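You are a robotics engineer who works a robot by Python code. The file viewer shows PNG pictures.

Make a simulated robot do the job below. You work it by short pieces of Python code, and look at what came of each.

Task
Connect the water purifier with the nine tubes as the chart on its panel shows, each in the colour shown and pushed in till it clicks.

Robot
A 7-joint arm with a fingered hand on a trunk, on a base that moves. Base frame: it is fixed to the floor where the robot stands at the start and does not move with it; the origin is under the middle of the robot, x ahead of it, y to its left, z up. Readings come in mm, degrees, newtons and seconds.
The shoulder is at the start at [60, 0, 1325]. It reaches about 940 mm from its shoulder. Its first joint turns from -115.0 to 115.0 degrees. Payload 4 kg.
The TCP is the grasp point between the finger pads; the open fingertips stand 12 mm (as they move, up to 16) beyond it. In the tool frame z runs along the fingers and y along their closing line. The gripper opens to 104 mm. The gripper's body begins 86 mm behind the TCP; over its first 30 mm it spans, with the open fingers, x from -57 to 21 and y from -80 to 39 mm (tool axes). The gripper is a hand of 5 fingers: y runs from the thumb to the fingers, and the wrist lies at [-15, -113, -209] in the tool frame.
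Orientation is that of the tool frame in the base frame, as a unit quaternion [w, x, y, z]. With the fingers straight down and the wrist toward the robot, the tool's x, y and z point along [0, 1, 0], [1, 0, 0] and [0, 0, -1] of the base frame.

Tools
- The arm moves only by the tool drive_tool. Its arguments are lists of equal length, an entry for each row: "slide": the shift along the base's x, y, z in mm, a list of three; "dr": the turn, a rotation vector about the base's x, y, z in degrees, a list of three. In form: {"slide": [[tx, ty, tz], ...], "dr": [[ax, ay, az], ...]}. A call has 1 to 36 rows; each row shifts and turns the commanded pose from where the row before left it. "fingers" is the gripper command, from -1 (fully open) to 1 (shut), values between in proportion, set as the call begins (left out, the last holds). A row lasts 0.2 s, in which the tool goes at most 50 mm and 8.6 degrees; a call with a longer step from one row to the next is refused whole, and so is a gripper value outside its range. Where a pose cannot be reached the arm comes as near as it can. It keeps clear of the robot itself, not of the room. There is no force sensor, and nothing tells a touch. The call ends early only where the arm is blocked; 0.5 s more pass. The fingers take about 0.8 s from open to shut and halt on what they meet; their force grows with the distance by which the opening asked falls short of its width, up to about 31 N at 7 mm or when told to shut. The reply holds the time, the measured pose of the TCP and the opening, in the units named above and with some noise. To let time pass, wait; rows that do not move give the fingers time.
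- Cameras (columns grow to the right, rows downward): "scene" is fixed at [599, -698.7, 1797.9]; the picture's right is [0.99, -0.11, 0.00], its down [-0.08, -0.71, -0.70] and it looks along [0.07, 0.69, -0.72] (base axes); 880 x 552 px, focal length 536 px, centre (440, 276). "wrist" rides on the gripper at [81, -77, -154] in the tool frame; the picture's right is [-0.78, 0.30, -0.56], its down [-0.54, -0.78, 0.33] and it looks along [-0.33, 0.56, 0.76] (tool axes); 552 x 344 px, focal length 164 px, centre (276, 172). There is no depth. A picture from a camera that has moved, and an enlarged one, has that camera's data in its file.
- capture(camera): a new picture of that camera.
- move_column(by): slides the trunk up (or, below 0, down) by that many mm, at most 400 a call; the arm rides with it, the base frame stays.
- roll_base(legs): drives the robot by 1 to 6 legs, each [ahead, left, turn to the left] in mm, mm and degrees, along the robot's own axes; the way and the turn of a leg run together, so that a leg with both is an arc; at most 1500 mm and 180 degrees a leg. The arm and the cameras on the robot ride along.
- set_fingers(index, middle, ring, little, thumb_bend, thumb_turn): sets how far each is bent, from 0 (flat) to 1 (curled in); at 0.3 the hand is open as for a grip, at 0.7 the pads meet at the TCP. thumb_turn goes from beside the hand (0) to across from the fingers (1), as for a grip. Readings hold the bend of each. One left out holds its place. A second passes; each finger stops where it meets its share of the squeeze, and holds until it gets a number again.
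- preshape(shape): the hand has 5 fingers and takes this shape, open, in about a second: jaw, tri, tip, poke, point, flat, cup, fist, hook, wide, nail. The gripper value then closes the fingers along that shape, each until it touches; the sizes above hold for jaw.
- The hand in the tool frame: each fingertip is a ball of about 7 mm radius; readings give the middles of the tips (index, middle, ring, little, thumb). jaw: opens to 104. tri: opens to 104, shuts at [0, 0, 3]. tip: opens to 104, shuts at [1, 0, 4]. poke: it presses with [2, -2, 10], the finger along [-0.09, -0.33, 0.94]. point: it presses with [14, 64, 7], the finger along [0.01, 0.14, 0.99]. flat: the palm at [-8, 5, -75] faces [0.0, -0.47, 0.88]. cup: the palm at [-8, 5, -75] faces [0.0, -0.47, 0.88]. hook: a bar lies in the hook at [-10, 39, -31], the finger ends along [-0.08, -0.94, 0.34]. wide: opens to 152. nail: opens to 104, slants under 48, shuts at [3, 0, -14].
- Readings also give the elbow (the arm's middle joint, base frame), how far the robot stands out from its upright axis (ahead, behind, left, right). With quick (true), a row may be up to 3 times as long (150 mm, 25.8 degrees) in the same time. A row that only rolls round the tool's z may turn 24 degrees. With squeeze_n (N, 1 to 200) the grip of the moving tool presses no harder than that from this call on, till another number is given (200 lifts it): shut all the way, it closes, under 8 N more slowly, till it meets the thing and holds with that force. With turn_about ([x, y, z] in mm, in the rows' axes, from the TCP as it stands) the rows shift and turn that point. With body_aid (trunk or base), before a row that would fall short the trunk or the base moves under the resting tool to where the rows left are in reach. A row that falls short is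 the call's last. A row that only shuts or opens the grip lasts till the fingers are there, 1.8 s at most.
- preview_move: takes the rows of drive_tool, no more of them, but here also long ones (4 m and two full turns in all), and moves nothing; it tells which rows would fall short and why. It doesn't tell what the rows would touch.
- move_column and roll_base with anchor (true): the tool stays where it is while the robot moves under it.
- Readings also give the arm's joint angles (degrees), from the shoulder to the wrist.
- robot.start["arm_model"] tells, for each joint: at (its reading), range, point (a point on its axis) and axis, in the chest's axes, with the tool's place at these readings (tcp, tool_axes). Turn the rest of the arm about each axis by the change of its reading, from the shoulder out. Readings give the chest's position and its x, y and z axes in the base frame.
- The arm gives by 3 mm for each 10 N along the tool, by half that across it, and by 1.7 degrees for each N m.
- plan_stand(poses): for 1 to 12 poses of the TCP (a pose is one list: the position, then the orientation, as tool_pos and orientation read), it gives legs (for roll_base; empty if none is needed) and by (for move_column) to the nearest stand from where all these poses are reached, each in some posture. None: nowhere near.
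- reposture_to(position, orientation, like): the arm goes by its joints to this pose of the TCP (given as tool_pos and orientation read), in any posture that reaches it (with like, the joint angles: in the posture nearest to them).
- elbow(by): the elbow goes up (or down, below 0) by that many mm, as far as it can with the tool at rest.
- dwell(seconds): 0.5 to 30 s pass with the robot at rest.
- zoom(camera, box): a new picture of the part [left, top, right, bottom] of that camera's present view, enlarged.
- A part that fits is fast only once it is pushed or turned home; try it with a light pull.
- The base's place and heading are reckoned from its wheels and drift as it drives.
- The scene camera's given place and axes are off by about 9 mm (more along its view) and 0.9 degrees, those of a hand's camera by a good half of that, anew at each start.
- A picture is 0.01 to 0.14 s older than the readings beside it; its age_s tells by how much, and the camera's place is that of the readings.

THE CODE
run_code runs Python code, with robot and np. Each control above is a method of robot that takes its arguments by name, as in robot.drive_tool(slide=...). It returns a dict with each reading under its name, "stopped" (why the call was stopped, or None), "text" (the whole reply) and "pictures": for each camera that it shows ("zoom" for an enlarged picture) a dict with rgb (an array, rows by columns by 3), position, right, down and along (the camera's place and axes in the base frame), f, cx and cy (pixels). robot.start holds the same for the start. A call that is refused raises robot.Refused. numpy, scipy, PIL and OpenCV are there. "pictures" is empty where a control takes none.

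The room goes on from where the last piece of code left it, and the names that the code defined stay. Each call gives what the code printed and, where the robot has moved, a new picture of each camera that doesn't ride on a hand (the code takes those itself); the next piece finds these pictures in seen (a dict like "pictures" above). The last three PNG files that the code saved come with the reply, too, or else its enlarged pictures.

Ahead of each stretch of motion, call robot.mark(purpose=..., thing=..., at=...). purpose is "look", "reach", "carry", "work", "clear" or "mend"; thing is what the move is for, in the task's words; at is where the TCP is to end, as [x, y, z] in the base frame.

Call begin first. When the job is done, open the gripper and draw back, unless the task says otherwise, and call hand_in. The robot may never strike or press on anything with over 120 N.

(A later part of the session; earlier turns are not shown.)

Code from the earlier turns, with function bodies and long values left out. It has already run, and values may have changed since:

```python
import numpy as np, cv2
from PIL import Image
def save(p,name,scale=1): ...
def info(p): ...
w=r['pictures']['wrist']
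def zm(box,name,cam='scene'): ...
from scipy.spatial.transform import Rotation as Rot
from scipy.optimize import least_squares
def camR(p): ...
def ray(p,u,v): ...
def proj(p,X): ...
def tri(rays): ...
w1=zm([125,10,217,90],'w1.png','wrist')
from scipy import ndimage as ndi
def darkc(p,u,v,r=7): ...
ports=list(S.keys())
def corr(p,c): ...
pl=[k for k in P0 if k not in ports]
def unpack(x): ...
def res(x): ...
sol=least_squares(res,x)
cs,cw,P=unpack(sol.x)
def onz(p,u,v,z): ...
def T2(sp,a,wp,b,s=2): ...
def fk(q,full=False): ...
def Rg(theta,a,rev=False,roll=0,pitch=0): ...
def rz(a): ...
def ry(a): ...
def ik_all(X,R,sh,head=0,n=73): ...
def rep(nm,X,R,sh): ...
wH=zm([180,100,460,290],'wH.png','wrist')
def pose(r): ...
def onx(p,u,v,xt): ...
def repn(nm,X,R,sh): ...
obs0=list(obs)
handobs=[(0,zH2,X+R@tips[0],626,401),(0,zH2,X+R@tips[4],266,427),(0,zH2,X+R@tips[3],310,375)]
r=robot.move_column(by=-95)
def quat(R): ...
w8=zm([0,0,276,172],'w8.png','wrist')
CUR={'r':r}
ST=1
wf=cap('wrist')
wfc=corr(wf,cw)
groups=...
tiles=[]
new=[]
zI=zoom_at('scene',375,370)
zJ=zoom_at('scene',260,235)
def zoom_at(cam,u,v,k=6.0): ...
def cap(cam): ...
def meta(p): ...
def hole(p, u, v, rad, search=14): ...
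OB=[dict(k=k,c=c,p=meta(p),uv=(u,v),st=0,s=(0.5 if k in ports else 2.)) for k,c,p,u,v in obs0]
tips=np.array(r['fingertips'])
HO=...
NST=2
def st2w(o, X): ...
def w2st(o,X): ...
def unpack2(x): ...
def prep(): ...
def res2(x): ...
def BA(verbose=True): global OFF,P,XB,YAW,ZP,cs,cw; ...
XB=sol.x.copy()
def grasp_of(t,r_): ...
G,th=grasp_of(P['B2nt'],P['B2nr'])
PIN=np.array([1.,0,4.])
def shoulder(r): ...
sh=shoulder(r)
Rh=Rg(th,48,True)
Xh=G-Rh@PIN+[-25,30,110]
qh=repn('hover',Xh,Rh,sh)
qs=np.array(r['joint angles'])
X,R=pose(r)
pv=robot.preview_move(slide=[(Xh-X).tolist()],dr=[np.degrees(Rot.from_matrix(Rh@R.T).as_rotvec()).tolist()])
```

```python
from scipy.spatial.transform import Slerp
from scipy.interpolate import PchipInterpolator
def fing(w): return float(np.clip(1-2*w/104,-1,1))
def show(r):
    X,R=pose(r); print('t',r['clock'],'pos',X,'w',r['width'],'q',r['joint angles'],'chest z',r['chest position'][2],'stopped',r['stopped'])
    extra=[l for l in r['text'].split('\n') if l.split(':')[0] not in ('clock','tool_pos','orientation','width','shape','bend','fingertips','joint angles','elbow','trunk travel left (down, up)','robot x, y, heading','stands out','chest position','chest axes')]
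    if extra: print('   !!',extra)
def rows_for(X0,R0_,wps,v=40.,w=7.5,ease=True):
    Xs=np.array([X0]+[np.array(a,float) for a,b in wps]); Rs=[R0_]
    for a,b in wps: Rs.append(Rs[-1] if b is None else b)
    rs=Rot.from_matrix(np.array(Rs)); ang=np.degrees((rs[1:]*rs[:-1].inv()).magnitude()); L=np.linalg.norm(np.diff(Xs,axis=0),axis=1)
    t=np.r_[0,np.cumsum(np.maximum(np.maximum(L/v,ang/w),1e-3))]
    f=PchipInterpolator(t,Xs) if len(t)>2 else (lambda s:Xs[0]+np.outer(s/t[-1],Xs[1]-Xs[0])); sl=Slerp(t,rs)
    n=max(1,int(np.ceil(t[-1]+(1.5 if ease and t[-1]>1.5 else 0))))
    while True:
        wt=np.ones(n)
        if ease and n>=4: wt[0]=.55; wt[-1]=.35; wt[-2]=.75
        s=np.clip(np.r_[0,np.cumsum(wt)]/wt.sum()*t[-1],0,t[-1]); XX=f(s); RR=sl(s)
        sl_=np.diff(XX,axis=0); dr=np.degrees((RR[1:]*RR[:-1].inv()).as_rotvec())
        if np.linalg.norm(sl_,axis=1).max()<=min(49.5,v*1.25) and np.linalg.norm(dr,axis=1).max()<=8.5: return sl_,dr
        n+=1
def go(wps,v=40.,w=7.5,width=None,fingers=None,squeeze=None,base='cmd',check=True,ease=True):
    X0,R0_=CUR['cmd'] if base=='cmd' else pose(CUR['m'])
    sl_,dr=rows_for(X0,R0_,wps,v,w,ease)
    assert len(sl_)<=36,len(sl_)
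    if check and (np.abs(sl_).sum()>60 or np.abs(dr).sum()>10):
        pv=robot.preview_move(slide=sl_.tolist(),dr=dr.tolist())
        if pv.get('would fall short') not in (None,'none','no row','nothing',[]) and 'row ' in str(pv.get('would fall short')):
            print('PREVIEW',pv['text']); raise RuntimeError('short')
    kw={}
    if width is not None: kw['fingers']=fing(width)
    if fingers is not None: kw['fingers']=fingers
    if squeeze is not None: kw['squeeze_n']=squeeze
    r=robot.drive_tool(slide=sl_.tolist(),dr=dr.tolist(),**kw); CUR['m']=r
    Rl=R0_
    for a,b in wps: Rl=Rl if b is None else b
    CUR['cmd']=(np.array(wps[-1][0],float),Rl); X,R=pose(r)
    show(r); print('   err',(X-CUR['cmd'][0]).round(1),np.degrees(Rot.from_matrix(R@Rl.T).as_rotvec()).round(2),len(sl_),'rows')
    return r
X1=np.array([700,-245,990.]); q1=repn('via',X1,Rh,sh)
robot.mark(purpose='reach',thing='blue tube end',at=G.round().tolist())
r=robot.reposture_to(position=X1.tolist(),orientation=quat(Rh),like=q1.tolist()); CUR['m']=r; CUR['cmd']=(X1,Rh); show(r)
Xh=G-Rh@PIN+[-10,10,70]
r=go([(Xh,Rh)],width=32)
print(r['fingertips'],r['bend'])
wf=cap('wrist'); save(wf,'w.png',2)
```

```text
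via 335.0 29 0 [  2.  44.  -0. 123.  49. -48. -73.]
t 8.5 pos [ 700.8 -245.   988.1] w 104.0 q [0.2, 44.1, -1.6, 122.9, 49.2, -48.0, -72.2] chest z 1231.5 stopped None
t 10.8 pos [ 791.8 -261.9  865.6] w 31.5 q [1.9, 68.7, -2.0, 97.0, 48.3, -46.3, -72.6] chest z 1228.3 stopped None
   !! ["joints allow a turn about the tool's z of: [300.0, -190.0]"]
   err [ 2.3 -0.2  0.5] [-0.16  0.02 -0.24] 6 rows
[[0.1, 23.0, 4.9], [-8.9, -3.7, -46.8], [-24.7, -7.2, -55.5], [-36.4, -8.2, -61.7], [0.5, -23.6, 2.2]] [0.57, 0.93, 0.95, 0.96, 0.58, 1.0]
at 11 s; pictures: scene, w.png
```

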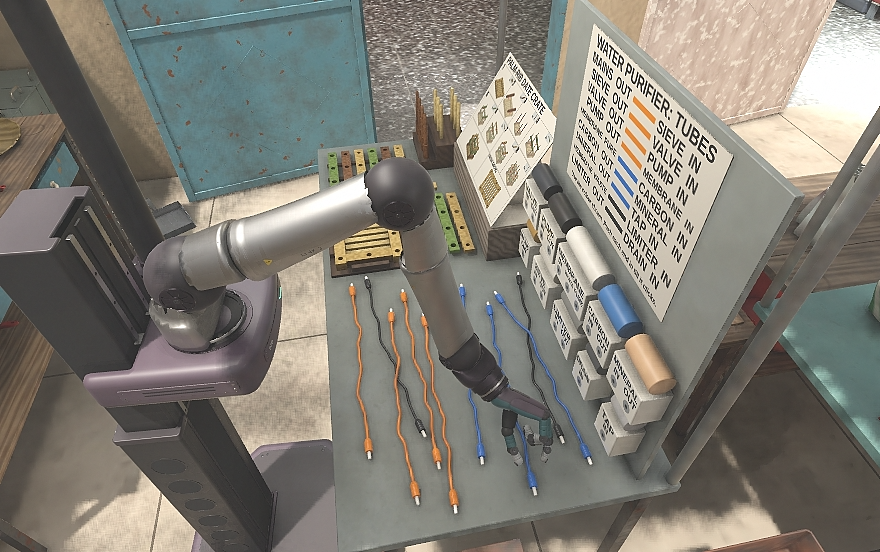

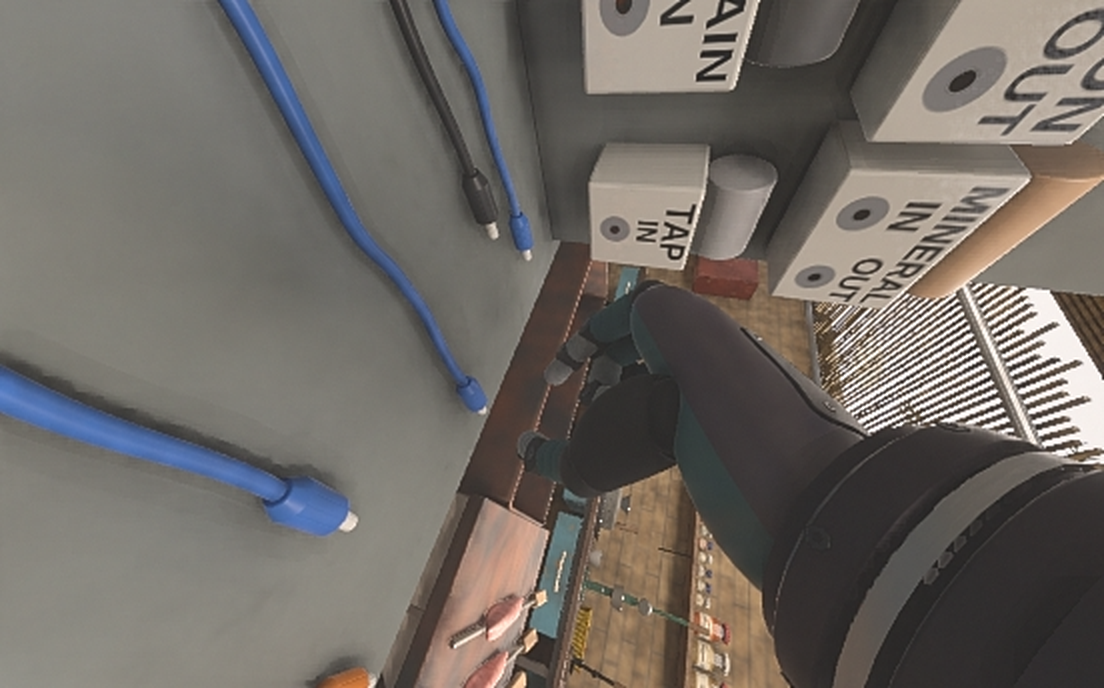

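```python
def W2S(X): return w2st(OFF[ST],X)
def S2W(X): return st2w(OFF[ST],X)
def cam_at(cam):  # calibrated camera, in the present station's frame
    p=cap(cam); return cc(p,cam)
def cc(p,cam):
    if cam=='wrist': return corr(p,cw)
    q=corr(p,cs); o=OFF[ST]; Rr=rz(np.radians(o[2])).T; q['position']=w2st(o,q['position'])
    for k in ('right','down','along'): q[k]=Rr@np.array(q[k])
    return q
def crop(p,u,v,h=60,s=2):
    im=np.pad(np.asarray(p['rgb']),((h,h),(h,h),(0,0))); u0,v0=int(np.clip(u,0,im.shape[1]-2*h-1)),int(np.clip(v,0,im.shape[0]-2*h-1))
    return cv2.resize(im[v0:v0+2*h,u0:u0+2*h],None,fx=s,fy=s,interpolation=cv2.INTER_CUBIC),(u0-h,v0-h)
def sheet(tiles,name,nc=4):
    if not tiles: return
    tiles=list(tiles)+[tiles[0]*0]*((-len(tiles))%nc)
    Image.fromarray(np.vstack([np.hstack(tiles[i:i+nc]) for i in range(0,len(tiles),nc)])).save(name)
USED=set()
def see_ports(names=None,tol=6.,name='ports.png'):
    wc=cam_at('wrist'); out=[];tiles=[]
    for k in names or ports:
        if k in USED: continue
        Xs=W2S(P[k]); q=(Xs-wc['position'])@camR(wc)
        if q[2]<20: continue
        u,v=proj(wc,Xs)
        if not(5<u<547 and 5<v<339): continue
        z=zoom_at('wrist',u,v); u,v=proj(cc(z,'wrist'),Xs); rad=3.4*z['f']/q[2]
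        d=Xs-wc['position']; fs=abs(d[0])/np.linalg.norm(d)
        h=hole(z,u,v,rad*np.sqrt(fs),search=tol*z['f']/q[2])
        exp=np.pi*rad**2*fs*np.linalg.norm(d)/q[2]; ok=h is not None and 0.7<h[2]/exp<1.35 and h[3]>20 and fs>.25
        t,o=crop(z,u,v,60,2); cv2.circle(t,(int((h[0]-o[0])*2),int((h[1]-o[1])*2)),3,(0,255,0) if ok else (255,0,0),1); cv2.putText(t,k,(2,14),0,.5,(255,255,0),1); tiles.append(t)
        print(k,'off mm',(np.array([h[0]-u,h[1]-v])*q[2]/z['f']).round(2),'area',round(h[2]/exp,2),'contrast',round(h[3]),ok)
        if ok: out.append(dict(k=k,c='w',p=meta(z),uv=h[:2],st=ST,s=0.8))
    if name: sheet(tiles,name)
    return out
new=see_ports()
wc=cam_at('wrist'); X,R=pose(CUR['m']); tips=np.array(CUR['m']['fingertips'])
zw=zoom_at('wrist',*proj(wc,(G+X)/2),k=5); save(zw,'b.png',2)
sc_=cam_at('scene'); zs=zoom_at('scene',*proj(sc_,(G+X)/2)); save(zs,'c.png')
print(2*proj(cc(zw,'wrist'),X+tips[[0,4]]@R.T).round(1),2*proj(cc(zw,'wrist'),[P['B2nt'],P['B2nr']]).round(1))
print(proj(cc(zs,'scene'),X+tips[[0,4]]@R.T).round(1),proj(cc(zs,'scene'),[P['B2nt'],P['B2nr']]).round(1))
```

```text
CARBON OUT off mm [-2.25 -1.55] area 2.1 contrast -24 False
MINERAL IN off mm [-2.38 -1.35] area 2.6 contrast -22 False
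MINERAL OUT off mm [-2.37 -1.57] area 2.9 contrast -19 False
TAP IN off mm [4.6  4.03] area 0.32 contrast 1 False
[[849.  262.2]
 [740.8 607.2]] [[382.2 376. ]
 [282.4 216.4]]
[[511.7 211.8]
 [360.6 219.2]] [[463.5 427. ]
 [431.8 295.8]]
at 11 s; pictures: ports.png, b.png, c.png
```

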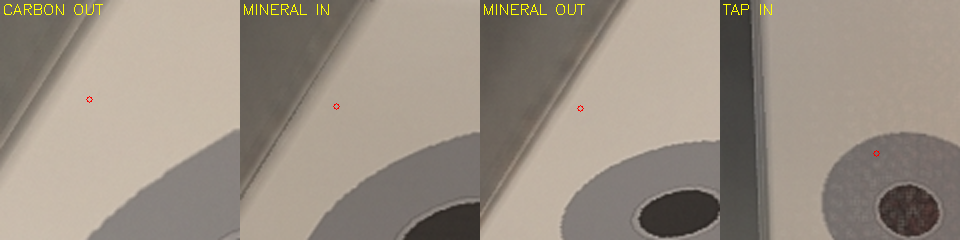

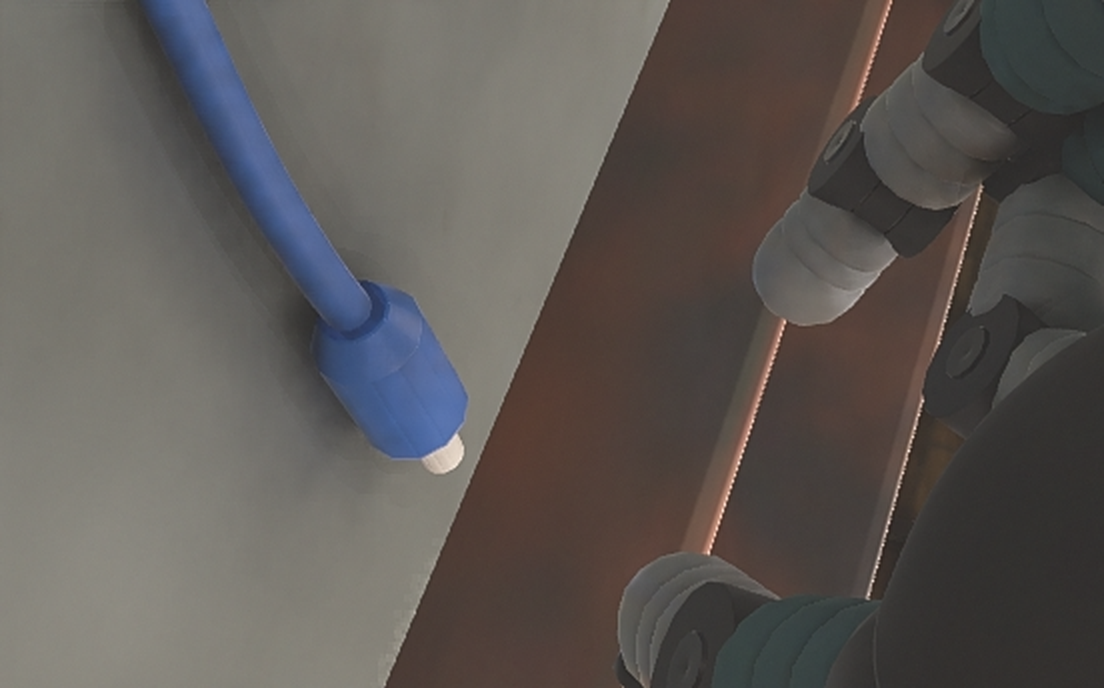

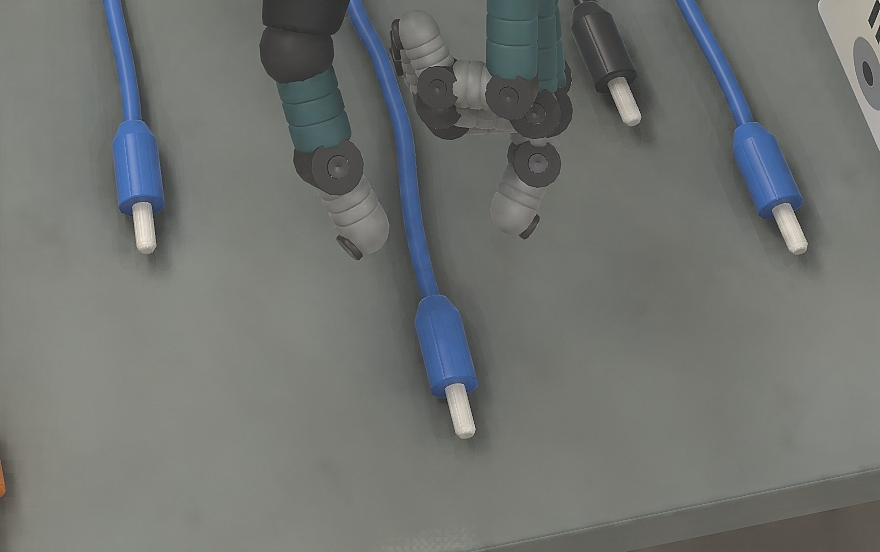

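```python
new=see_ports(tol=17)
OB+=new
OB+=[dict(k='B2nt',c='w',p=meta(zw),uv=(444/2,453/2),st=1,s=3),dict(k='B2nr',c='w',p=meta(zw),uv=(352/2,312/2),st=1,s=3)]
OB+=[dict(k=k,c='s',p=meta(zs),uv=uv,st=1,s=2) for k,uv in [('B2nt',(465,429)),('B2nr',(431,297)),('B1nt',(146,245)),('B1nr',(131,122)),('B3nt',(797,245)),('B3nr',(745,125)),('K2nt',(631,117))]]
HO+=[dict(p=meta(zs),X=X+R@tips[0],uv=(513,214),st=1,s=2),dict(p=meta(zs),X=X+R@tips[4],uv=(362,228),st=1,s=2.5),dict(p=meta(zw),c='w',X=X+R@tips[0],uv=(804/2,273/2),st=1,s=3),dict(p=meta(zw),c='w',X=X+R@tips[4],uv=(682/2,617/2),st=1,s=5)]
s=BA()
print(s.fun[2*len(OB):2*len(OB)+2*len(HO)].round(1)); print(s.fun[2*(len(OB)-9-len(new)):2*len(OB)].round(1))
G,th=grasp_of(P['B2nt'],P['B2nr']); print(G,th,P['TAP IN'])
```

```text
CARBON OUT off mm [ 8.62 11.61] area 1.17 contrast 62 True
MINERAL IN off mm [ 8.97 11.39] area 1.15 contrast 65 True
MINERAL OUT off mm [ 9.46 10.92] area 1.12 contrast 71 True
TAP IN off mm [-14.57 -12.77] area 1.6 contrast 2 False
cs [-11.11   3.96   3.76   0.6   -0.39   0.55] cw [ 3.12 -1.43 -0.23 -0.23 -0.06 -0.06] 
x0,yaw,zu,zl,zplug [ 912.19    4.46 1016.2   876.57  809.13] sd [0.62 0.13 0.55 0.66 0.68] 
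off [[2.38, -3.5, -0.17], [0.0, 0.0, 0.0]] rms 0.66
[ 1.7  0.7 -0.9  2.1 -0.3 -2.7 -1.5  0.5  0.1  1.   0.9  1.3  0.4 -1.4 -0.3 -0.4  0.4  0.5]
[-0.1 -0.5  0.   0.1 -0.5  1.1  0.   0.  -0.1 -0.4 -0.2 -0.3 -0.1  0.1 -0.2 -0.1 -0.   0.1 -0.  -0.   0.2 -0.1  0.1  0. ]
[ 795.27694655 -279.4069921   809.13176207] -88.85721658762624 [ 930.81689799 -238.92330772  876.56790096]
at 11 s; pictures: ports.png
```

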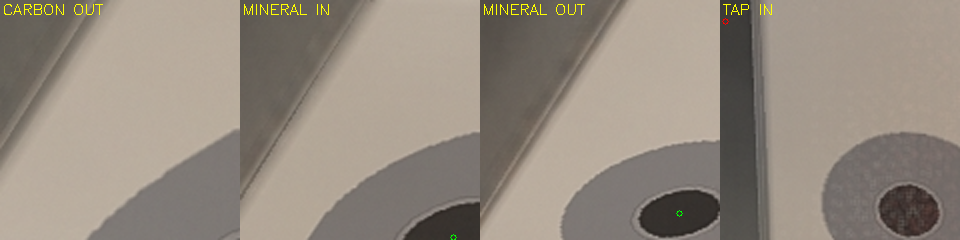

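```python
OB+=see_ports(['TAP IN'],tol=5,name=None); s=BA()
from scipy.spatial import ConvexHull
DIM=dict(rs=3.1,ls=15.5,rt=2.2,ch=1.5,rb=7.3,lb=21.5,lc=28.,rc=4.2)
def frame(d):
    a=np.cross(d,[0,0,1.]) if abs(d[2])<.95 else np.cross(d,[1.,0,0]); a/=np.linalg.norm(a); return a,np.cross(d,a)
def surf(C,d,par,D):
    a,b=frame(d); rings=np.array([[-2,D['rs']],[D['ls']-D['ch'],D['rs']],[D['ls'],D['rt']],[0,D['rb']],[-D['lb'],D['rb']],[-D['lc'],D['rc']]])
    def pt(i,ph): return C+rings[i,0][:,None]*d+rings[i,1][:,None]*(np.cos(ph)[:,None]*a+np.sin(ph)[:,None]*b)
    i0,i1=par[:,0].astype(int),par[:,2].astype(int); t=par[:,4:5]
    return pt(i0,par[:,1])*(1-t)+pt(i1,par[:,3])*t
def outline(cam,C,d,D,step=.7):
    ph=np.linspace(0,2*np.pi,40,endpoint=False); res=[]; hulls=[]
    sc_=cam['f']/((C-cam['position'])@cam['along'])
    for part in ((0,1,2),(3,4,5)):
        par=np.array([[i,f,i,f,0] for i in part for f in ph]); uv=proj(cam,surf(C,d,par,D)); h=ConvexHull(uv).vertices; hulls.append(uv[h].astype(np.float32))
        rows=[];acc=0
        for a,b in zip(h,np.roll(h,-1)):
            e=uv[b]-uv[a]; L=np.linalg.norm(e); n=np.array([e[1],-e[0]])/L
            while acc<L: rows.append([par[a,0],par[a,1],par[b,0],par[b,1],acc/L,n[0],n[1],part[0]]); acc+=step*sc_
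            acc-=L
        res.append(np.array(rows))
    front=(np.array(cam['position'])-C)@d>0; keep=[]
    for j,rows in enumerate(res):
        X=surf(C,d,rows,D); uv=proj(cam,X); ins=np.array([cv2.pointPolygonTest(hulls[1-j],(float(u),float(v)),True) for u,v in uv]); s_=(X-C)@d
        if j==0: k=(s_>1.0)&((ins<-.5*sc_)|front)
        else:
            k=((ins<-.5*sc_)|(not front))
            tp=proj(cam,C-d*np.array([[D['lc']],[D['lc']+25]])); e=tp[1]-tp[0]; t=np.clip((uv-tp[0])@e/(e@e),0,1); k&=np.linalg.norm(uv-tp[0]-t[:,None]*e,axis=1)>4.0*sc_
        keep.append(rows[k])
    return np.vstack(keep),sc_
def hand_caps(r):
    X,R=pose(r); t=np.array(r['fingertips']); i,th_=t[0],t[4]
    L=[(i,i+[1,9,-16],8),(i+[1,9,-16],np.array([5,i[1]*.45+26,-36]),10),(np.array([5,i[1]*.45+26,-36]),[13,30,-78],11),(th_,th_+[0,-9,-18],9),(th_+[0,-9,-18],np.array([0,th_[1]*.5-27,-48]),11.5),(np.array([0,th_[1]*.5-27,-48]),[0,-38,-95],20),
       ([-9,32,-26],[-8,33,-78],11),([-27,25,-30],[-29,28,-79],11),([-43,18,-40],[-49,20,-80],11),([-9,32,-26],[-9,5,-28],10),([-27,25,-30],[-26,0,-35],10),([-43,18,-40],[-39,-2,-42],10),([-9,5,-28],t[1],9),([-26,0,-35],t[2],9),([-39,-2,-42],t[3],9),
       ([-38,15,-88],[-30,-60,-150],22),([3,18,-90],[-3,-60,-150],22),([-15,-60,-150],[-15,-113,-209],45)]
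    return [(X+R@np.array(a,float),X+R@np.array(b,float),rr) for a,b,rr in L]
def occluded(cam,Xs,caps):
    o=np.array(cam['position']); occ=np.zeros(len(Xs),bool); D=Xs-o; L=np.linalg.norm(D,axis=1); D/=L[:,None]
    for a,b,rr in caps:
        for s_ in np.linspace(0,1,max(2,int(np.linalg.norm(b-a)/4))):
            c=a+(b-a)*s_-o; t=D@c; dist=np.sqrt(np.maximum(c@c-t*t,0)); occ|=(dist<rr)&(t<L+2)
    return occ
def edges(cam,uv,n,rng):
    if 'sm' not in cam: cam['sm']=np.sqrt(ndi.gaussian_filter(np.asarray(cam['rgb']).astype(float),(1,1,0))+4)*16
    ts=np.arange(-rng-1,rng+1.01,.5); pts=uv[:,None,:]+ts[None,:,None]*n[:,None,:]-.5
    pr=np.stack([ndi.map_coordinates(cam['sm'][...,c],[pts[...,1],pts[...,0]],order=1,mode='nearest') for c in range(3)],-1)
    g=(pr[:,4:]-pr[:,:-4])/2; gm=g.mean(2,keepdims=True); g=np.sqrt((gm[...,0]**2)+2*((g-gm)**2).sum(2)); tt=ts[2:-2]
    sc=g*np.exp(-.5*(tt/(rng*.8))**2); j=np.clip(sc.argmax(1),1,len(tt)-2); i=np.arange(len(uv)); a,b,c=g[i,j-1],g[i,j],g[i,j+1]
    off=tt[j]+.5*np.clip(.5*(a-c)/np.minimum(a-2*b+c,-1e-6),-1,1); H,Wd=cam['sm'].shape[:2]
    ok=(b>1.2)&(b>=a)&(b>=c)&(uv[:,0]>3)&(uv[:,0]<Wd-3)&(uv[:,1]>3)&(uv[:,1]<H-3)
    return off,np.minimum(b/5,1)*ok
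def dirv(az,el): az,el=np.radians([az,el]); return np.array([np.cos(az)*np.cos(el),np.sin(az)*np.cos(el),np.sin(el)])
def azel(d): return np.degrees(np.arctan2(d[1],d[0])),np.degrees(np.arcsin(d[2]/np.linalg.norm(d)))
def fit_plug(cams,C,d,caps=None,prior=None,dims=False,rngs=(3,2.2,1.5,1,.8,.6),D=None):
    D=dict(D or DIM); keys=['rs','ls','rb','lb','lc'] if dims else []
    x=np.r_[C,azel(d),[D[k] for k in keys]]
    for rg in rngs:
        C,d=x[:3],dirv(*x[3:5]); D.update(zip(keys,x[5:])); data=[]
        for cam in cams:
            rows,sc_=outline(cam,C,d,D); Xs=surf(C,d,rows,D)
            if caps: k=~occluded(cam,Xs,caps); rows,Xs=rows[k],Xs[k]
            if len(rows)<3: data.append(None); continue
            uv=proj(cam,Xs); off,w=edges(cam,uv,rows[:,5:7],max(2,rg*sc_)); data.append((cam,rows,uv+off[:,None]*rows[:,5:7],w,sc_))
        def f(y):
            DD=dict(D); DD.update(zip(keys,y[5:])); dd=dirv(*y[3:5]); out=[]
            for q in data:
                if q is None: continue
                cam,rows,tg,w,sc_=q; e=((proj(cam,surf(y[:3],dd,rows,DD))-tg)*rows[:,5:7]).sum(1)/sc_; k=max(.25,rg*.3)
                out.append(np.sqrt(w)*np.sign(e)*k*np.sqrt(np.log1p((e/k)**2))/.5)
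            if prior: out.append(prior(y[:3],dd))
            return np.concatenate(out)
        so=least_squares(f,x,diff_step=None,x_scale=1.,max_nfev=15); x=so.x
    C,d=x[:3],dirv(*x[3:5]); D.update(zip(keys,x[5:])); q=[]
    for dd in data:
        if dd is None: q.append((0,0)); continue
        cam,rows,tg,w,sc_=dd; e=((proj(cam,surf(C,d,rows,D))-tg)*rows[:,5:7]).sum(1)/sc_; q.append((int(((abs(e)<.35)&(w>.2)).sum()),len(e)))
    try: sd=np.sqrt(np.diag(np.linalg.inv(so.jac.T@so.jac)))
    except Exception: sd=np.full(5,99.)
    return dict(C=C,d=d,D=D,q=q,sd=sd)
def overlay(cam,F,caps=None,marks=(),size=380,mm=42,ctr=None):
    C,d,D=F['C'],F['d'],F['D']; rows,sc_=outline(cam,C,d,D,1.2); Xs=surf(C,d,rows,D); oc=occluded(cam,Xs,caps) if caps else np.zeros(len(Xs),bool)
    c=proj(cam,C-3*d if ctr is None else ctr); s_=size/(2*mm*sc_); M=np.array([[s_,0,size/2-(c[0]-.5)*s_],[0,s_,size/2-(c[1]-.5)*s_]])
    im=cv2.warpAffine(np.asarray(cam['rgb']).astype(np.uint8),M,(size,size),flags=cv2.INTER_CUBIC)
    im=(255*(im/255.)**.8).astype(np.uint8); tr=lambda uv:tuple(int(round(a*8)) for a in (uv-c)*s_+size/2)
    for uv,o in zip(proj(cam,Xs),oc): cv2.circle(im,tr(uv),7,(255,0,255) if o else (0,255,0),-1,cv2.LINE_AA,3)
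    for m in marks: cv2.circle(im,tr(proj(cam,m)),20,(255,0,0),1,cv2.LINE_AA,3)
    return im
cams=[cc(zs,'scene'),cc(zw,'wrist')]; t,r_=P['B2nt'],P['B2nr']; d=(t-r_)/np.linalg.norm(t-r_)
F=fit_plug(cams,t-13*d,d,dims=True); print(F,azel(F['d']))
Image.fromarray(np.hstack([overlay(c,F,size=520,mm=32) for c in cams])).save('a.png')
```

```text
TAP IN off mm [-0.31 -0.33] area 1.12 contrast 46 True
cs [-10.69   3.88   3.78   0.6   -0.43   0.53] cw [ 3.17 -1.51 -0.26 -0.23 -0.08 -0.1 ] 
x0,yaw,zu,zl,zplug [ 912.02    4.5  1016.    876.22  809.05] sd [0.61 0.13 0.5  0.51 0.67] 
off [[2.41, -3.57, -0.17], [0.0, 0.0, 0.0]] rms 0.67
{'C': array([ 795.73172193, -292.83824224,  808.70466373]), 'd': array([ 0.01385481, -0.99989897,  0.00317691]), 'D': {'rs': np.float64(3.114638102344941), 'ls': np.float64(15.063647374023727), 'rt': 2.2, 'ch': 1.5, 'rb': np.float64(7.264022271161113), 'lb': np.float64(21.85856202652592), 'lc': np.float64(28.39338157654777), 'rc': 4.2}, 'q': [(114, 147), (80, 106)], 'sd': array([0.05862998, 0.18379692, 0.11279689, 0.27032914, 0.5796635 , 0.08250272, 0.26480762, 0.05297692, 0.53111852, 0.55145105])} (np.float64(-89.20614826197675), np.float64(0.18202411612077438))
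at 11 s; pictures: a.png
```

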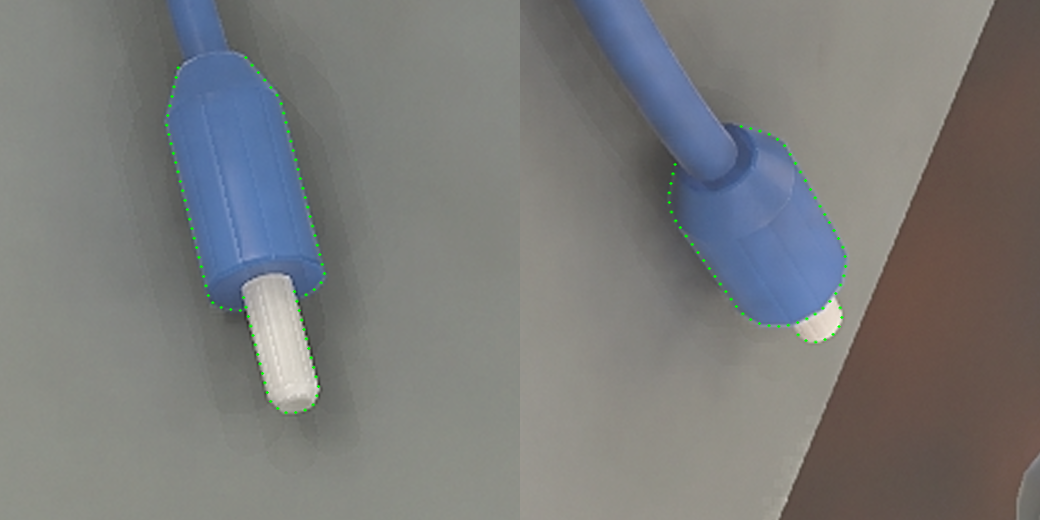

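```python
DIM.update(rs=3.12,ls=15.,rb=7.27,lb=22.,lc=28.5)
ZT=801.4
def grasp_pose(C,d,a,rev,back=15.,roll=0,dz=0.):
    th=azel(d)[0]; R=Rg(th,a,rev,roll); mid=np.array([0.4,-.3,3.6]); Xg=C-d*back-R@mid
    low=min((R@[0.2,22,4.9])[2]-7,(R@[0.5,-22,2.2])[2]-8) if roll==0 else min((R@[0.2,17,4.9])[2]-7,(R@[0.5,-17,2.2])[2]-8)
    Xg[2]=ZT-low+0.3+dz; return Xg,R
Xg,Rgr=grasp_pose(F['C'],F['d'],48,True); print(Xg)
r=go([(Xg+[0,0,25],Rgr),(Xg+[0,0,4],Rgr)],v=22,base='meas')
def pair(Xc,kw=5,ks=6):
    wc=cam_at('wrist'); sc_=cam_at('scene')
    return [cc(zoom_at('scene',*proj(sc_,Xc),k=ks),'scene'),cc(zoom_at('wrist',*proj(wc,Xc),k=kw),'wrist')]
cams=pair(F['C']-5*F['d']); caps=hand_caps(r); F2=fit_plug(cams,F['C'],F['d'],caps); print(F2['C'],azel(F2['d']),F2['q'],F2['sd'])
X,R=pose(r); tips=X+np.array(r['fingertips'])[[0,4]]@R.T; print(tips)
Image.fromarray(np.hstack([overlay(c,F2,caps,marks=tips,size=520,mm=45) for c in cams])).save('a.png')
```

```text
[ 795.79051296 -275.42816319  812.12736894]
t 12.2 pos [ 792.9 -274.3  815.2] w 31.5 q [3.1, 76.7, -2.7, 91.0, 44.9, -46.9, -69.6] chest z 1228.3 stopped None
   !! ["joints allow a turn about the tool's z of: [160.0, -180.0]"]
   err [-2.9  1.1 -0.9] [-0.16  0.07 -0.03] 4 rows
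[ 795.92292026 -292.49931843  807.69762209] (np.float64(-89.20213354337338), np.float64(0.5390197328159154)) [(104, 148), (27, 95)] [0.06811567 0.14551588 0.15671387 0.29888143 0.60819222]
[[ 815.94137081 -277.5766695   811.82677182]
 [ 769.31712777 -275.92061909  813.39120728]]
at 12 s; pictures: scene, a.png
```

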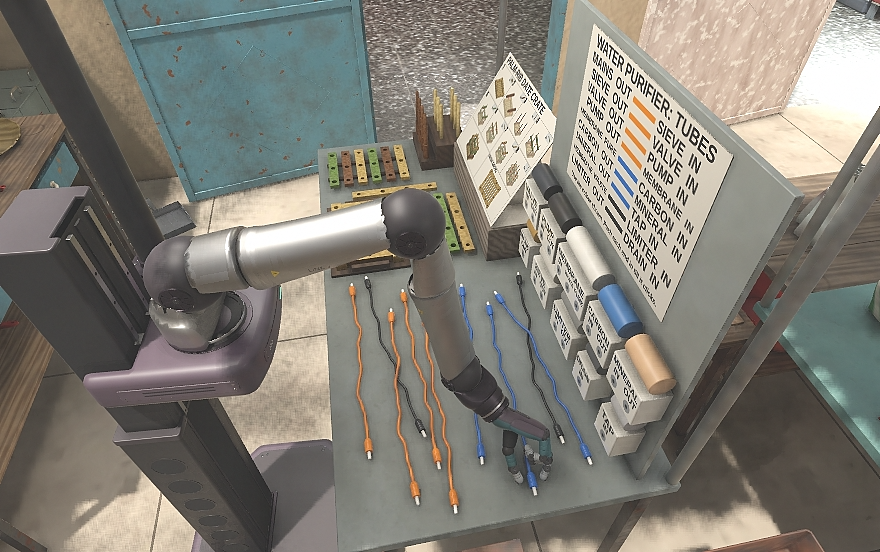

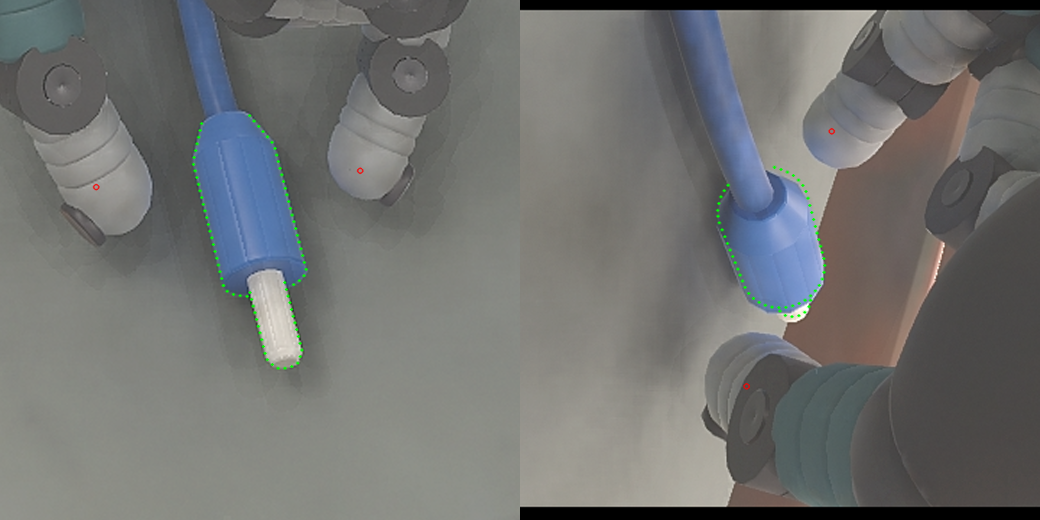

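```python
def orth(R): U,_,Vt=np.linalg.svd(R); return U@Vt
Xs0,Rs0=pose(robot.start); MR=Rs0.T@orth(camR(w)); Mc=Rs0.T@(np.array(w['position'])-Xs0); print(MR.round(4),Mc)
def tool_from(p):
    R=orth(camR(p))@MR.T; return np.array(p['position'])-R@Mc,R
X,R=pose(CUR['m'])
for i in range(4):
    p=cap('wrist'); X2,R2=tool_from(p); print(p['position'],X2.round(2),np.degrees(Rot.from_matrix(R2@R.T).as_rotvec()).round(3),p['age_s'])
print('hover pic',tool_from(zw)[0].round(2),'start',tool_from(w1)[0].round(2),'after roll',tool_from(new[0]['p'])[0] if new else None)
print(CUR['m']['text'])
Fw=fit_plug([cams[1]],F['C']+[-1.3,0,0],F['d'],caps,prior=lambda C,d:np.r_[(C[1]-F['C'][1])*20,(d-F['d'])*300]); print(Fw['C'],Fw['q'])
```

```text
[[-0.7762 -0.5343 -0.3347]
 [ 0.2951 -0.777   0.556 ]
 [-0.5571  0.3328  0.7608]] [  84.11044607  -78.08119403 -153.4       ]
[ 713.9 -106.6  858.4] [ 794.13 -275.92  818.41] [ 0.071  0.014 -0.02 ] 0.095
[ 713.9 -106.6  858.4] [ 794.13 -275.92  818.41] [ 0.071  0.014 -0.02 ] 0.095
[ 713.9 -106.6  858.4] [ 794.13 -275.92  818.41] [ 0.071  0.014 -0.02 ] 0.095
[ 713.9 -106.6  858.4] [ 794.13 -275.92  818.41] [ 0.071  0.014 -0.02 ] 0.095
hover pic [ 792.23 -263.3   868.  ] start [ 349.  -300.1 1432.8] after roll [ 792.22624255 -263.2988984   867.99990837]
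clock: 12.2
tool_pos: [792.9, -274.3, 815.2]
orientation: [0.29, 0.641, 0.65, -0.287]
width: 31.5
shape: tip
bend: [0.57, 0.93, 0.95, 0.96, 0.58, 1.0]
fingertips: [[0.1, 23.0, 4.9], [-8.9, -3.7, -46.8], [-24.7, -7.2, -55.5], [-36.4, -8.2, -61.7], [0.5, -23.6, 2.2]]
joint angles: [3.1, 76.7, -2.7, 91.0, 44.9, -46.9, -69.6]
elbow: [602.0, -109.6, 1312.7]
joints allow a turn about the tool's z of: [160.0, -180.0]
trunk travel left (down, up): [-810.0, 180.0]
robot x, y, heading: [204.3, -92.9, -0.1]
stands out: [640.0, 276.0, 276.0, 276.0]
chest position: [206.1, -88.9, 1228.3]
chest axes: [[1.0, -0.0072, -0.002], [0.0072, 1.0, -0.0004], [0.002, 0.0004, 1.0]]
[ 795.00791674 -292.83721713  807.81472229] [(63, 95)]
at 12 s; pictures: none, as the robot has not moved
```

```python
print(w['position'],w['along'],wH['position'],wH['along'])
for nm,p,Xr,qr in [('start',w,[349.0,-300.1,1432.8],[0,.707,.708,0]),('tip',wH,[349.0,-300.1,1432.9],[0,.707,.708,0]),('roll',w8,[548.1,-391.1,1338.4],[0,.709,.705,0]),('hover',zw,[791.8,-261.9,865.6],None),('now',cams[1],[792.9,-274.3,815.2],None)]:
    if nm=='now': p=cap('wrist')
    R2=orth(camR(p))@MR.T; print(nm,(R2.T@(np.array(p['position'])-Xr)).round(2),(np.array(p['position'])-Xr-R2@[81,-77,-154]).round(2))
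print(robot.capture(camera='wrist')['text'])
```

```text
[ 270.8 -216.1 1586.2] [ 0.5565 -0.3339 -0.7608] [ 270.7 -216.  1586.2] [ 0.5566 -0.3343 -0.7606]
start [  84.11  -78.08 -153.4 ] [-1.09  3.11 -0.6 ]
tip [  84.15  -78.17 -153.34] [-1.17  3.15 -0.66]
roll [  83.75  -76.26 -152.53] [ 0.75  2.74 -1.48]
hover [  81.39  -77.67 -153.96] [-0.67  0.22 -0.31]
now [  80.63  -76.88 -154.33] [0.12 0.   0.5 ]
taken
at 12 s; pictures: none, as the robot has not moved
```

```python
Mc=np.array([81,-77,-154.])
Xg2=Xg+[-0.3,0,-0.4]
r=go([(Xg2,Rgr)],base='meas')
def grip(sq=200):
    r=robot.drive_tool(slide=[[0,0,0]],dr=[[0,0,0]],fingers=1,squeeze_n=sq); CUR['m']=r; show(r); print('   tips',r['fingertips'][0],r['fingertips'][4]); return r
r=grip()
cams=pair(F['C']-5*F['d']); caps=hand_caps(r); F2=fit_plug(cams,F['C'],F['d'],caps); print(F2['C'],azel(F2['d']),F2['q'],F2['sd'])
X,R=pose(r); tips=X+np.array(r['fingertips'])[[0,4]]@R.T; print(tips)
Image.fromarray(np.hstack([overlay(c,F2,caps,marks=tips,size=520,mm=45) for c in cams])).save('a.png')
```

```text
t 12.8 pos [ 795.5 -275.5  811.2] w 31.5 q [3.6, 77.1, -2.7, 90.5, 43.7, -46.4, -69.0] chest z 1228.3 stopped None
   !! ["joints allow a turn about the tool's z of: [140.0, -170.0]"]
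   err [ 0.  -0.1 -0.5] [ 0.2  -0.09  0.4 ] 1 rows
t 14.7 pos [ 795.4 -275.3  811.3] w 7.3 q [3.6, 77.1, -2.7, 90.5, 43.5, -46.4, -69.0] chest z 1228.3 stopped None
   !! ["joints allow a turn about the tool's z of: [140.0, -170.0]"]
   tips [1.2, 10.6, 4.0] [0.0, -10.3, 1.8]
[ 796.5569409  -292.54782791  808.99273674] (np.float64(-90.26581091908453), np.float64(0.26785563228842546)) [(80, 104), (18, 41)] [0.09443191 0.181268   0.30622166 0.47749632 1.10129947]
[[ 806.04947526 -277.18356812  807.71658711]
 [ 785.13587667 -276.88357272  810.08753567]]
at 15 s; pictures: scene, a.png
```

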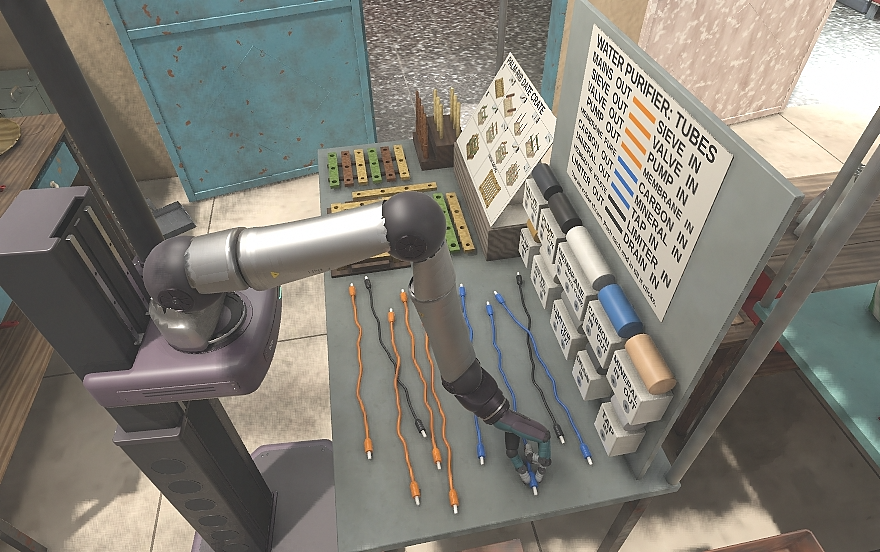

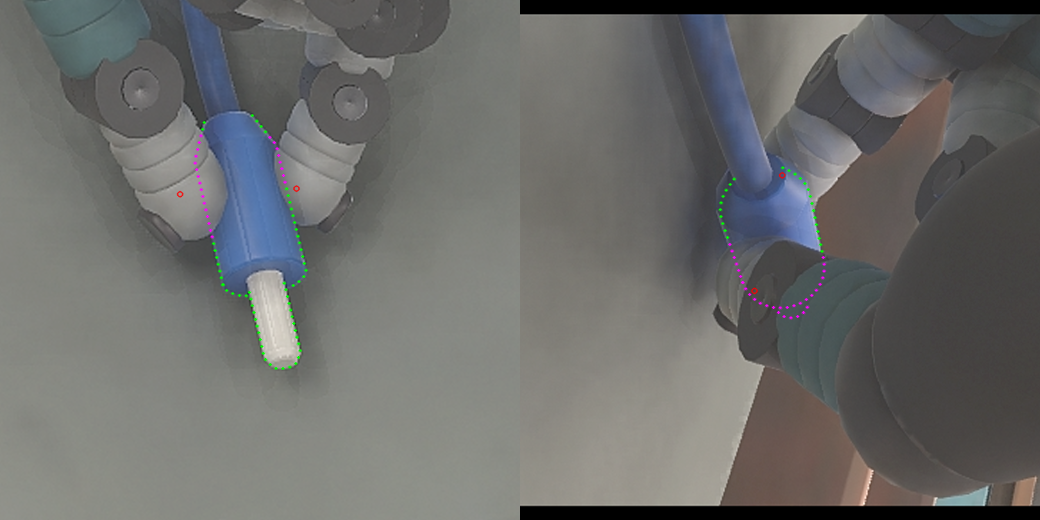

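```python
def port(k):
    n=np.array([np.cos(np.radians(YAW-OFF[ST][2])),np.sin(np.radians(YAW-OFF[ST][2])),0]); return W2S(P[k]),n
def inhand(F,r):
    X,R=pose(r); return R.T@(F['C']-X),R.T@F['d']
def place(H,Cw,dw,Rref):
    # tool pose that puts the held plug's shoulder at Cw, along dw, nearest to Rref
    d0=Rref@H[1]; ax=np.cross(d0,dw); s_=np.linalg.norm(ax); Rn=Rref if s_<1e-9 else Rot.from_rotvec(ax/s_*np.arctan2(s_,d0@dw)).as_matrix()@Rref
    return Cw-Rn@H[0],Rn
H=inhand(F2,r); print(H)
Pp,n=port('TAP IN'); Xp,Rp=place(H,Pp-n*35,n,Rg(YAW,48,True)); print(Xp)
robot.mark(purpose='carry',thing='blue tube end to TAP IN',at=(Xp+35*n).round().tolist())
X,R=pose(r)
r=go([(X+[0,0,22],R),(np.array([822,-258,880.]),Rg(-35,48,True)),(Xp-n*14,Rp),(Xp,Rp)],v=25,w=7,base='meas')
def held(H,r,extra=None,kw=4,mm=45,name='a.png',marks=(),show_=True,ks=6):
    X,R=pose(r); C,d=X+R@H[0],R@H[1]; t=np.array(r['fingertips']); mid=X+R@((t[0]+t[4])/2); yv=R[:,1]
    cams=pair(C+(0 if extra is None else extra),kw=kw,ks=ks); caps=hand_caps(r)
    def prior(C_,d_):
        e=C_+((mid-C_)@d_)*d_-mid; return np.r_[e/1.5,(d_@yv)/.04,(C_-C)/4,(d_-d)/.15]
    F=fit_plug(cams,C,d,caps,prior,rngs=(4,3,2.2,1.5,1,.8,.6)); F['cams']=cams; F['caps']=caps
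    Hn=inhand(F,r); print('plug C',F['C'].round(1),'azel',np.round(azel(F['d']),1),'q',F['q'],'sd',F['sd'].round(2),'| in hand',Hn[0].round(1),Hn[1].round(3))
    if show_: Image.fromarray(np.hstack([overlay(c,F,caps,marks=marks,size=480,mm=mm,ctr=C+(0 if extra is None else extra)) for c in cams])).save(name)
    return F,Hn
F3,H3=held(H,r,extra=n*12,marks=[Pp])
new=see_ports(tol=4)
```

```text
(array([-9.93706568,  0.73089599, 14.31328266]), array([-0.67719181, -0.02932897,  0.73522178]))
[ 878.80447144 -243.88189772  878.61047536]
t 18.8 pos [ 878.9 -246.1  878.8] w 7.3 q [25.8, 77.6, -7.6, 63.9, -99.2, -64.4, -16.7] chest z 1229.9 stopped None
   !! ["joints allow a turn about the tool's z of: [290.0, -240.0]"]
   err [ 0.1 -2.2  0.2] [ 0.13 -0.12 -0.48] 17 rows
plug C [ 890.8 -243.4  875.7] azel [ 5.2 -1.7] q [(7, 78), (2, 50)] sd [0.64 1.04 1.05 2.18 6.6 ] | in hand [-5.9  1.5 11. ] [-0.653 -0.009  0.757]
VALVE IN off mm [-1.58 -0.41] area 1.3 contrast 48 True
VALVE OUT off mm [-1.53 -0.69] area 1.29 contrast 54 True
PUMP IN off mm [-1.48 -0.62] area 1.32 contrast 69 True
PUMP OUT off mm [-1.47 -0.7 ] area 1.33 contrast 71 True
MEMBRANE IN off mm [-1.42 -0.72] area 1.3 contrast 71 True
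MAINS OUT off mm [-1.41 -0.75] area 1.26 contrast 58 True
SIEVE IN off mm [-1.28 -0.75] area 1.29 contrast 74 True
SIEVE OUT off mm [-1.25 -0.66] area 1.29 contrast 66 True
MEMBRANE WASTE off mm [-1.39 -0.75] area 1.28 contrast 76 True
MEMBRANE PURE off mm [-1.36 -0.77] area 1.29 contrast 65 True
LIMITER IN off mm [-1.19 -0.72] area 1.26 contrast 71 True
LIMITER OUT off mm [-1.08 -0.82] area 1.28 contrast 73 True
CARBON IN off mm [-1.33 -0.81] area 1.26 contrast 70 True
CARBON OUT off mm [-1.13  1.21] area 3.56 contrast -3 False
DRAIN IN off mm [-0.99 -0.86] area 1.25 contrast 75 True
MINERAL IN off mm [3.28 7.23] area 1.33 contrast 1 False
MINERAL OUT off mm [ 5.68 -2.16] area 0.84 contrast 10 False
TAP IN off mm [-6.6  -3.88] area 0.0 contrast 0 False
at 20 s; pictures: scene, a.png, ports.png
```

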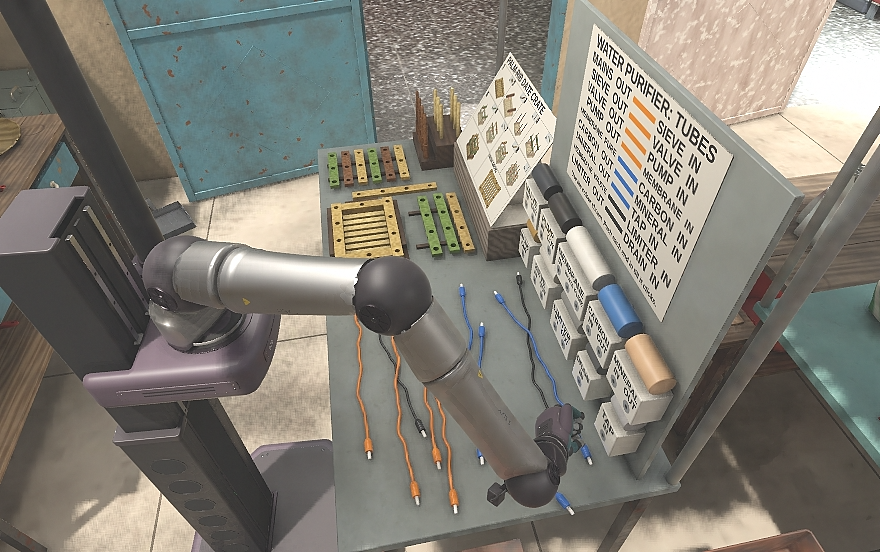

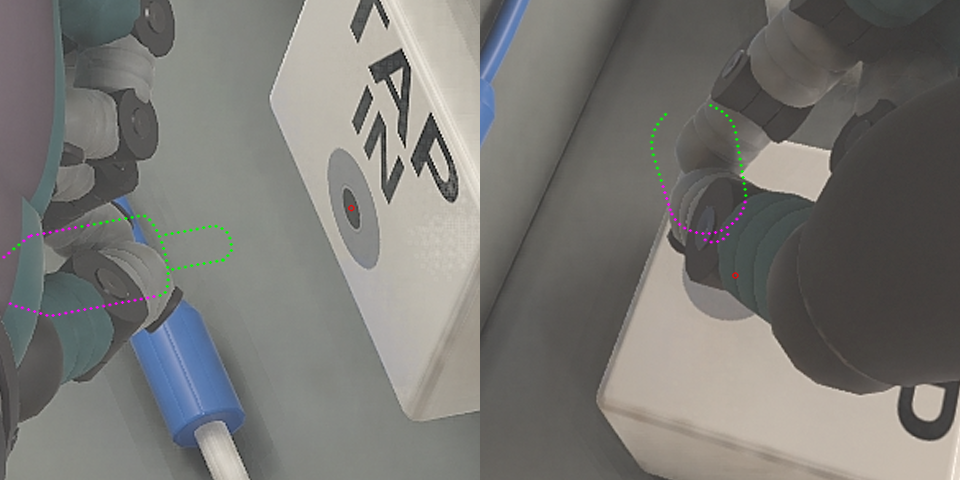

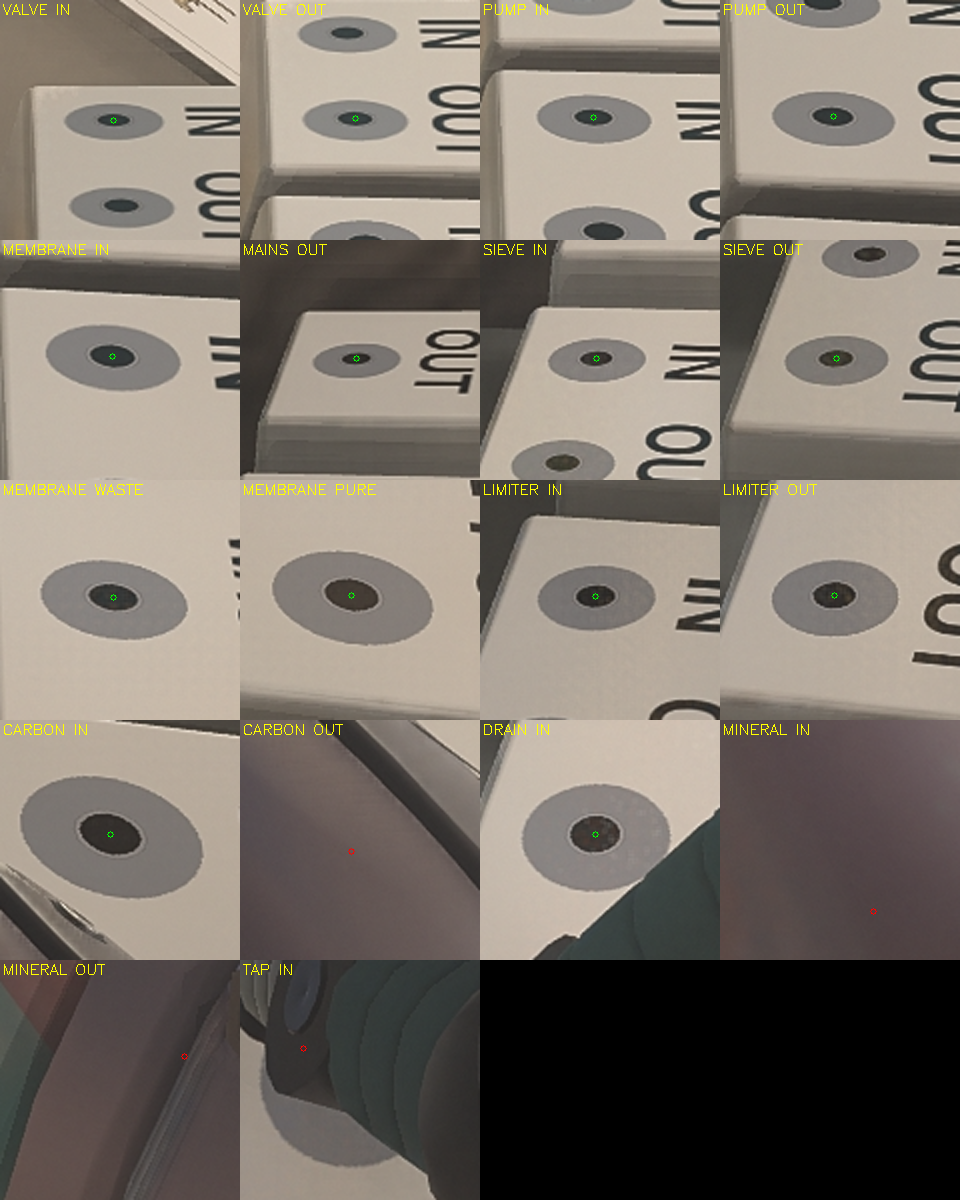

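```python
OB+=new
z=zm([470,390,650,535],'a.png')
wf=cap('wrist'); save(wf,'w.png',2)
print(CUR['m']['text'])
```

```text
clock: 18.8
tool_pos: [878.9, -246.1, 878.8]
orientation: [0.402, -0.045, 0.914, 0.021]
width: 7.3
shape: tip
bend: [0.67, 1.0, 1.0, 1.0, 0.66, 1.0]
fingertips: [[1.7, 11.2, 3.3], [-9.3, -2.1, -58.9], [-24.5, -4.4, -66.4], [-37.7, -4.7, -70.6], [1.3, -10.6, 2.2]]
joint angles: [25.8, 77.6, -7.6, 63.9, -99.2, -64.4, -16.7]
elbow: [568.5, -239.2, 1305.6]
joints allow a turn about the tool's z of: [290.0, -240.0]
trunk travel left (down, up): [-810.0, 180.0]
robot x, y, heading: [204.3, -92.9, -0.1]
stands out: [694.0, 276.0, 276.0, 340.0]
chest position: [205.0, -88.7, 1229.9]
chest axes: [[1.0, -0.0072, -0.002], [0.0072, 1.0, 0.0004], [0.002, -0.0004, 1.0]]
at 20 s; pictures: a.png, w.png
```

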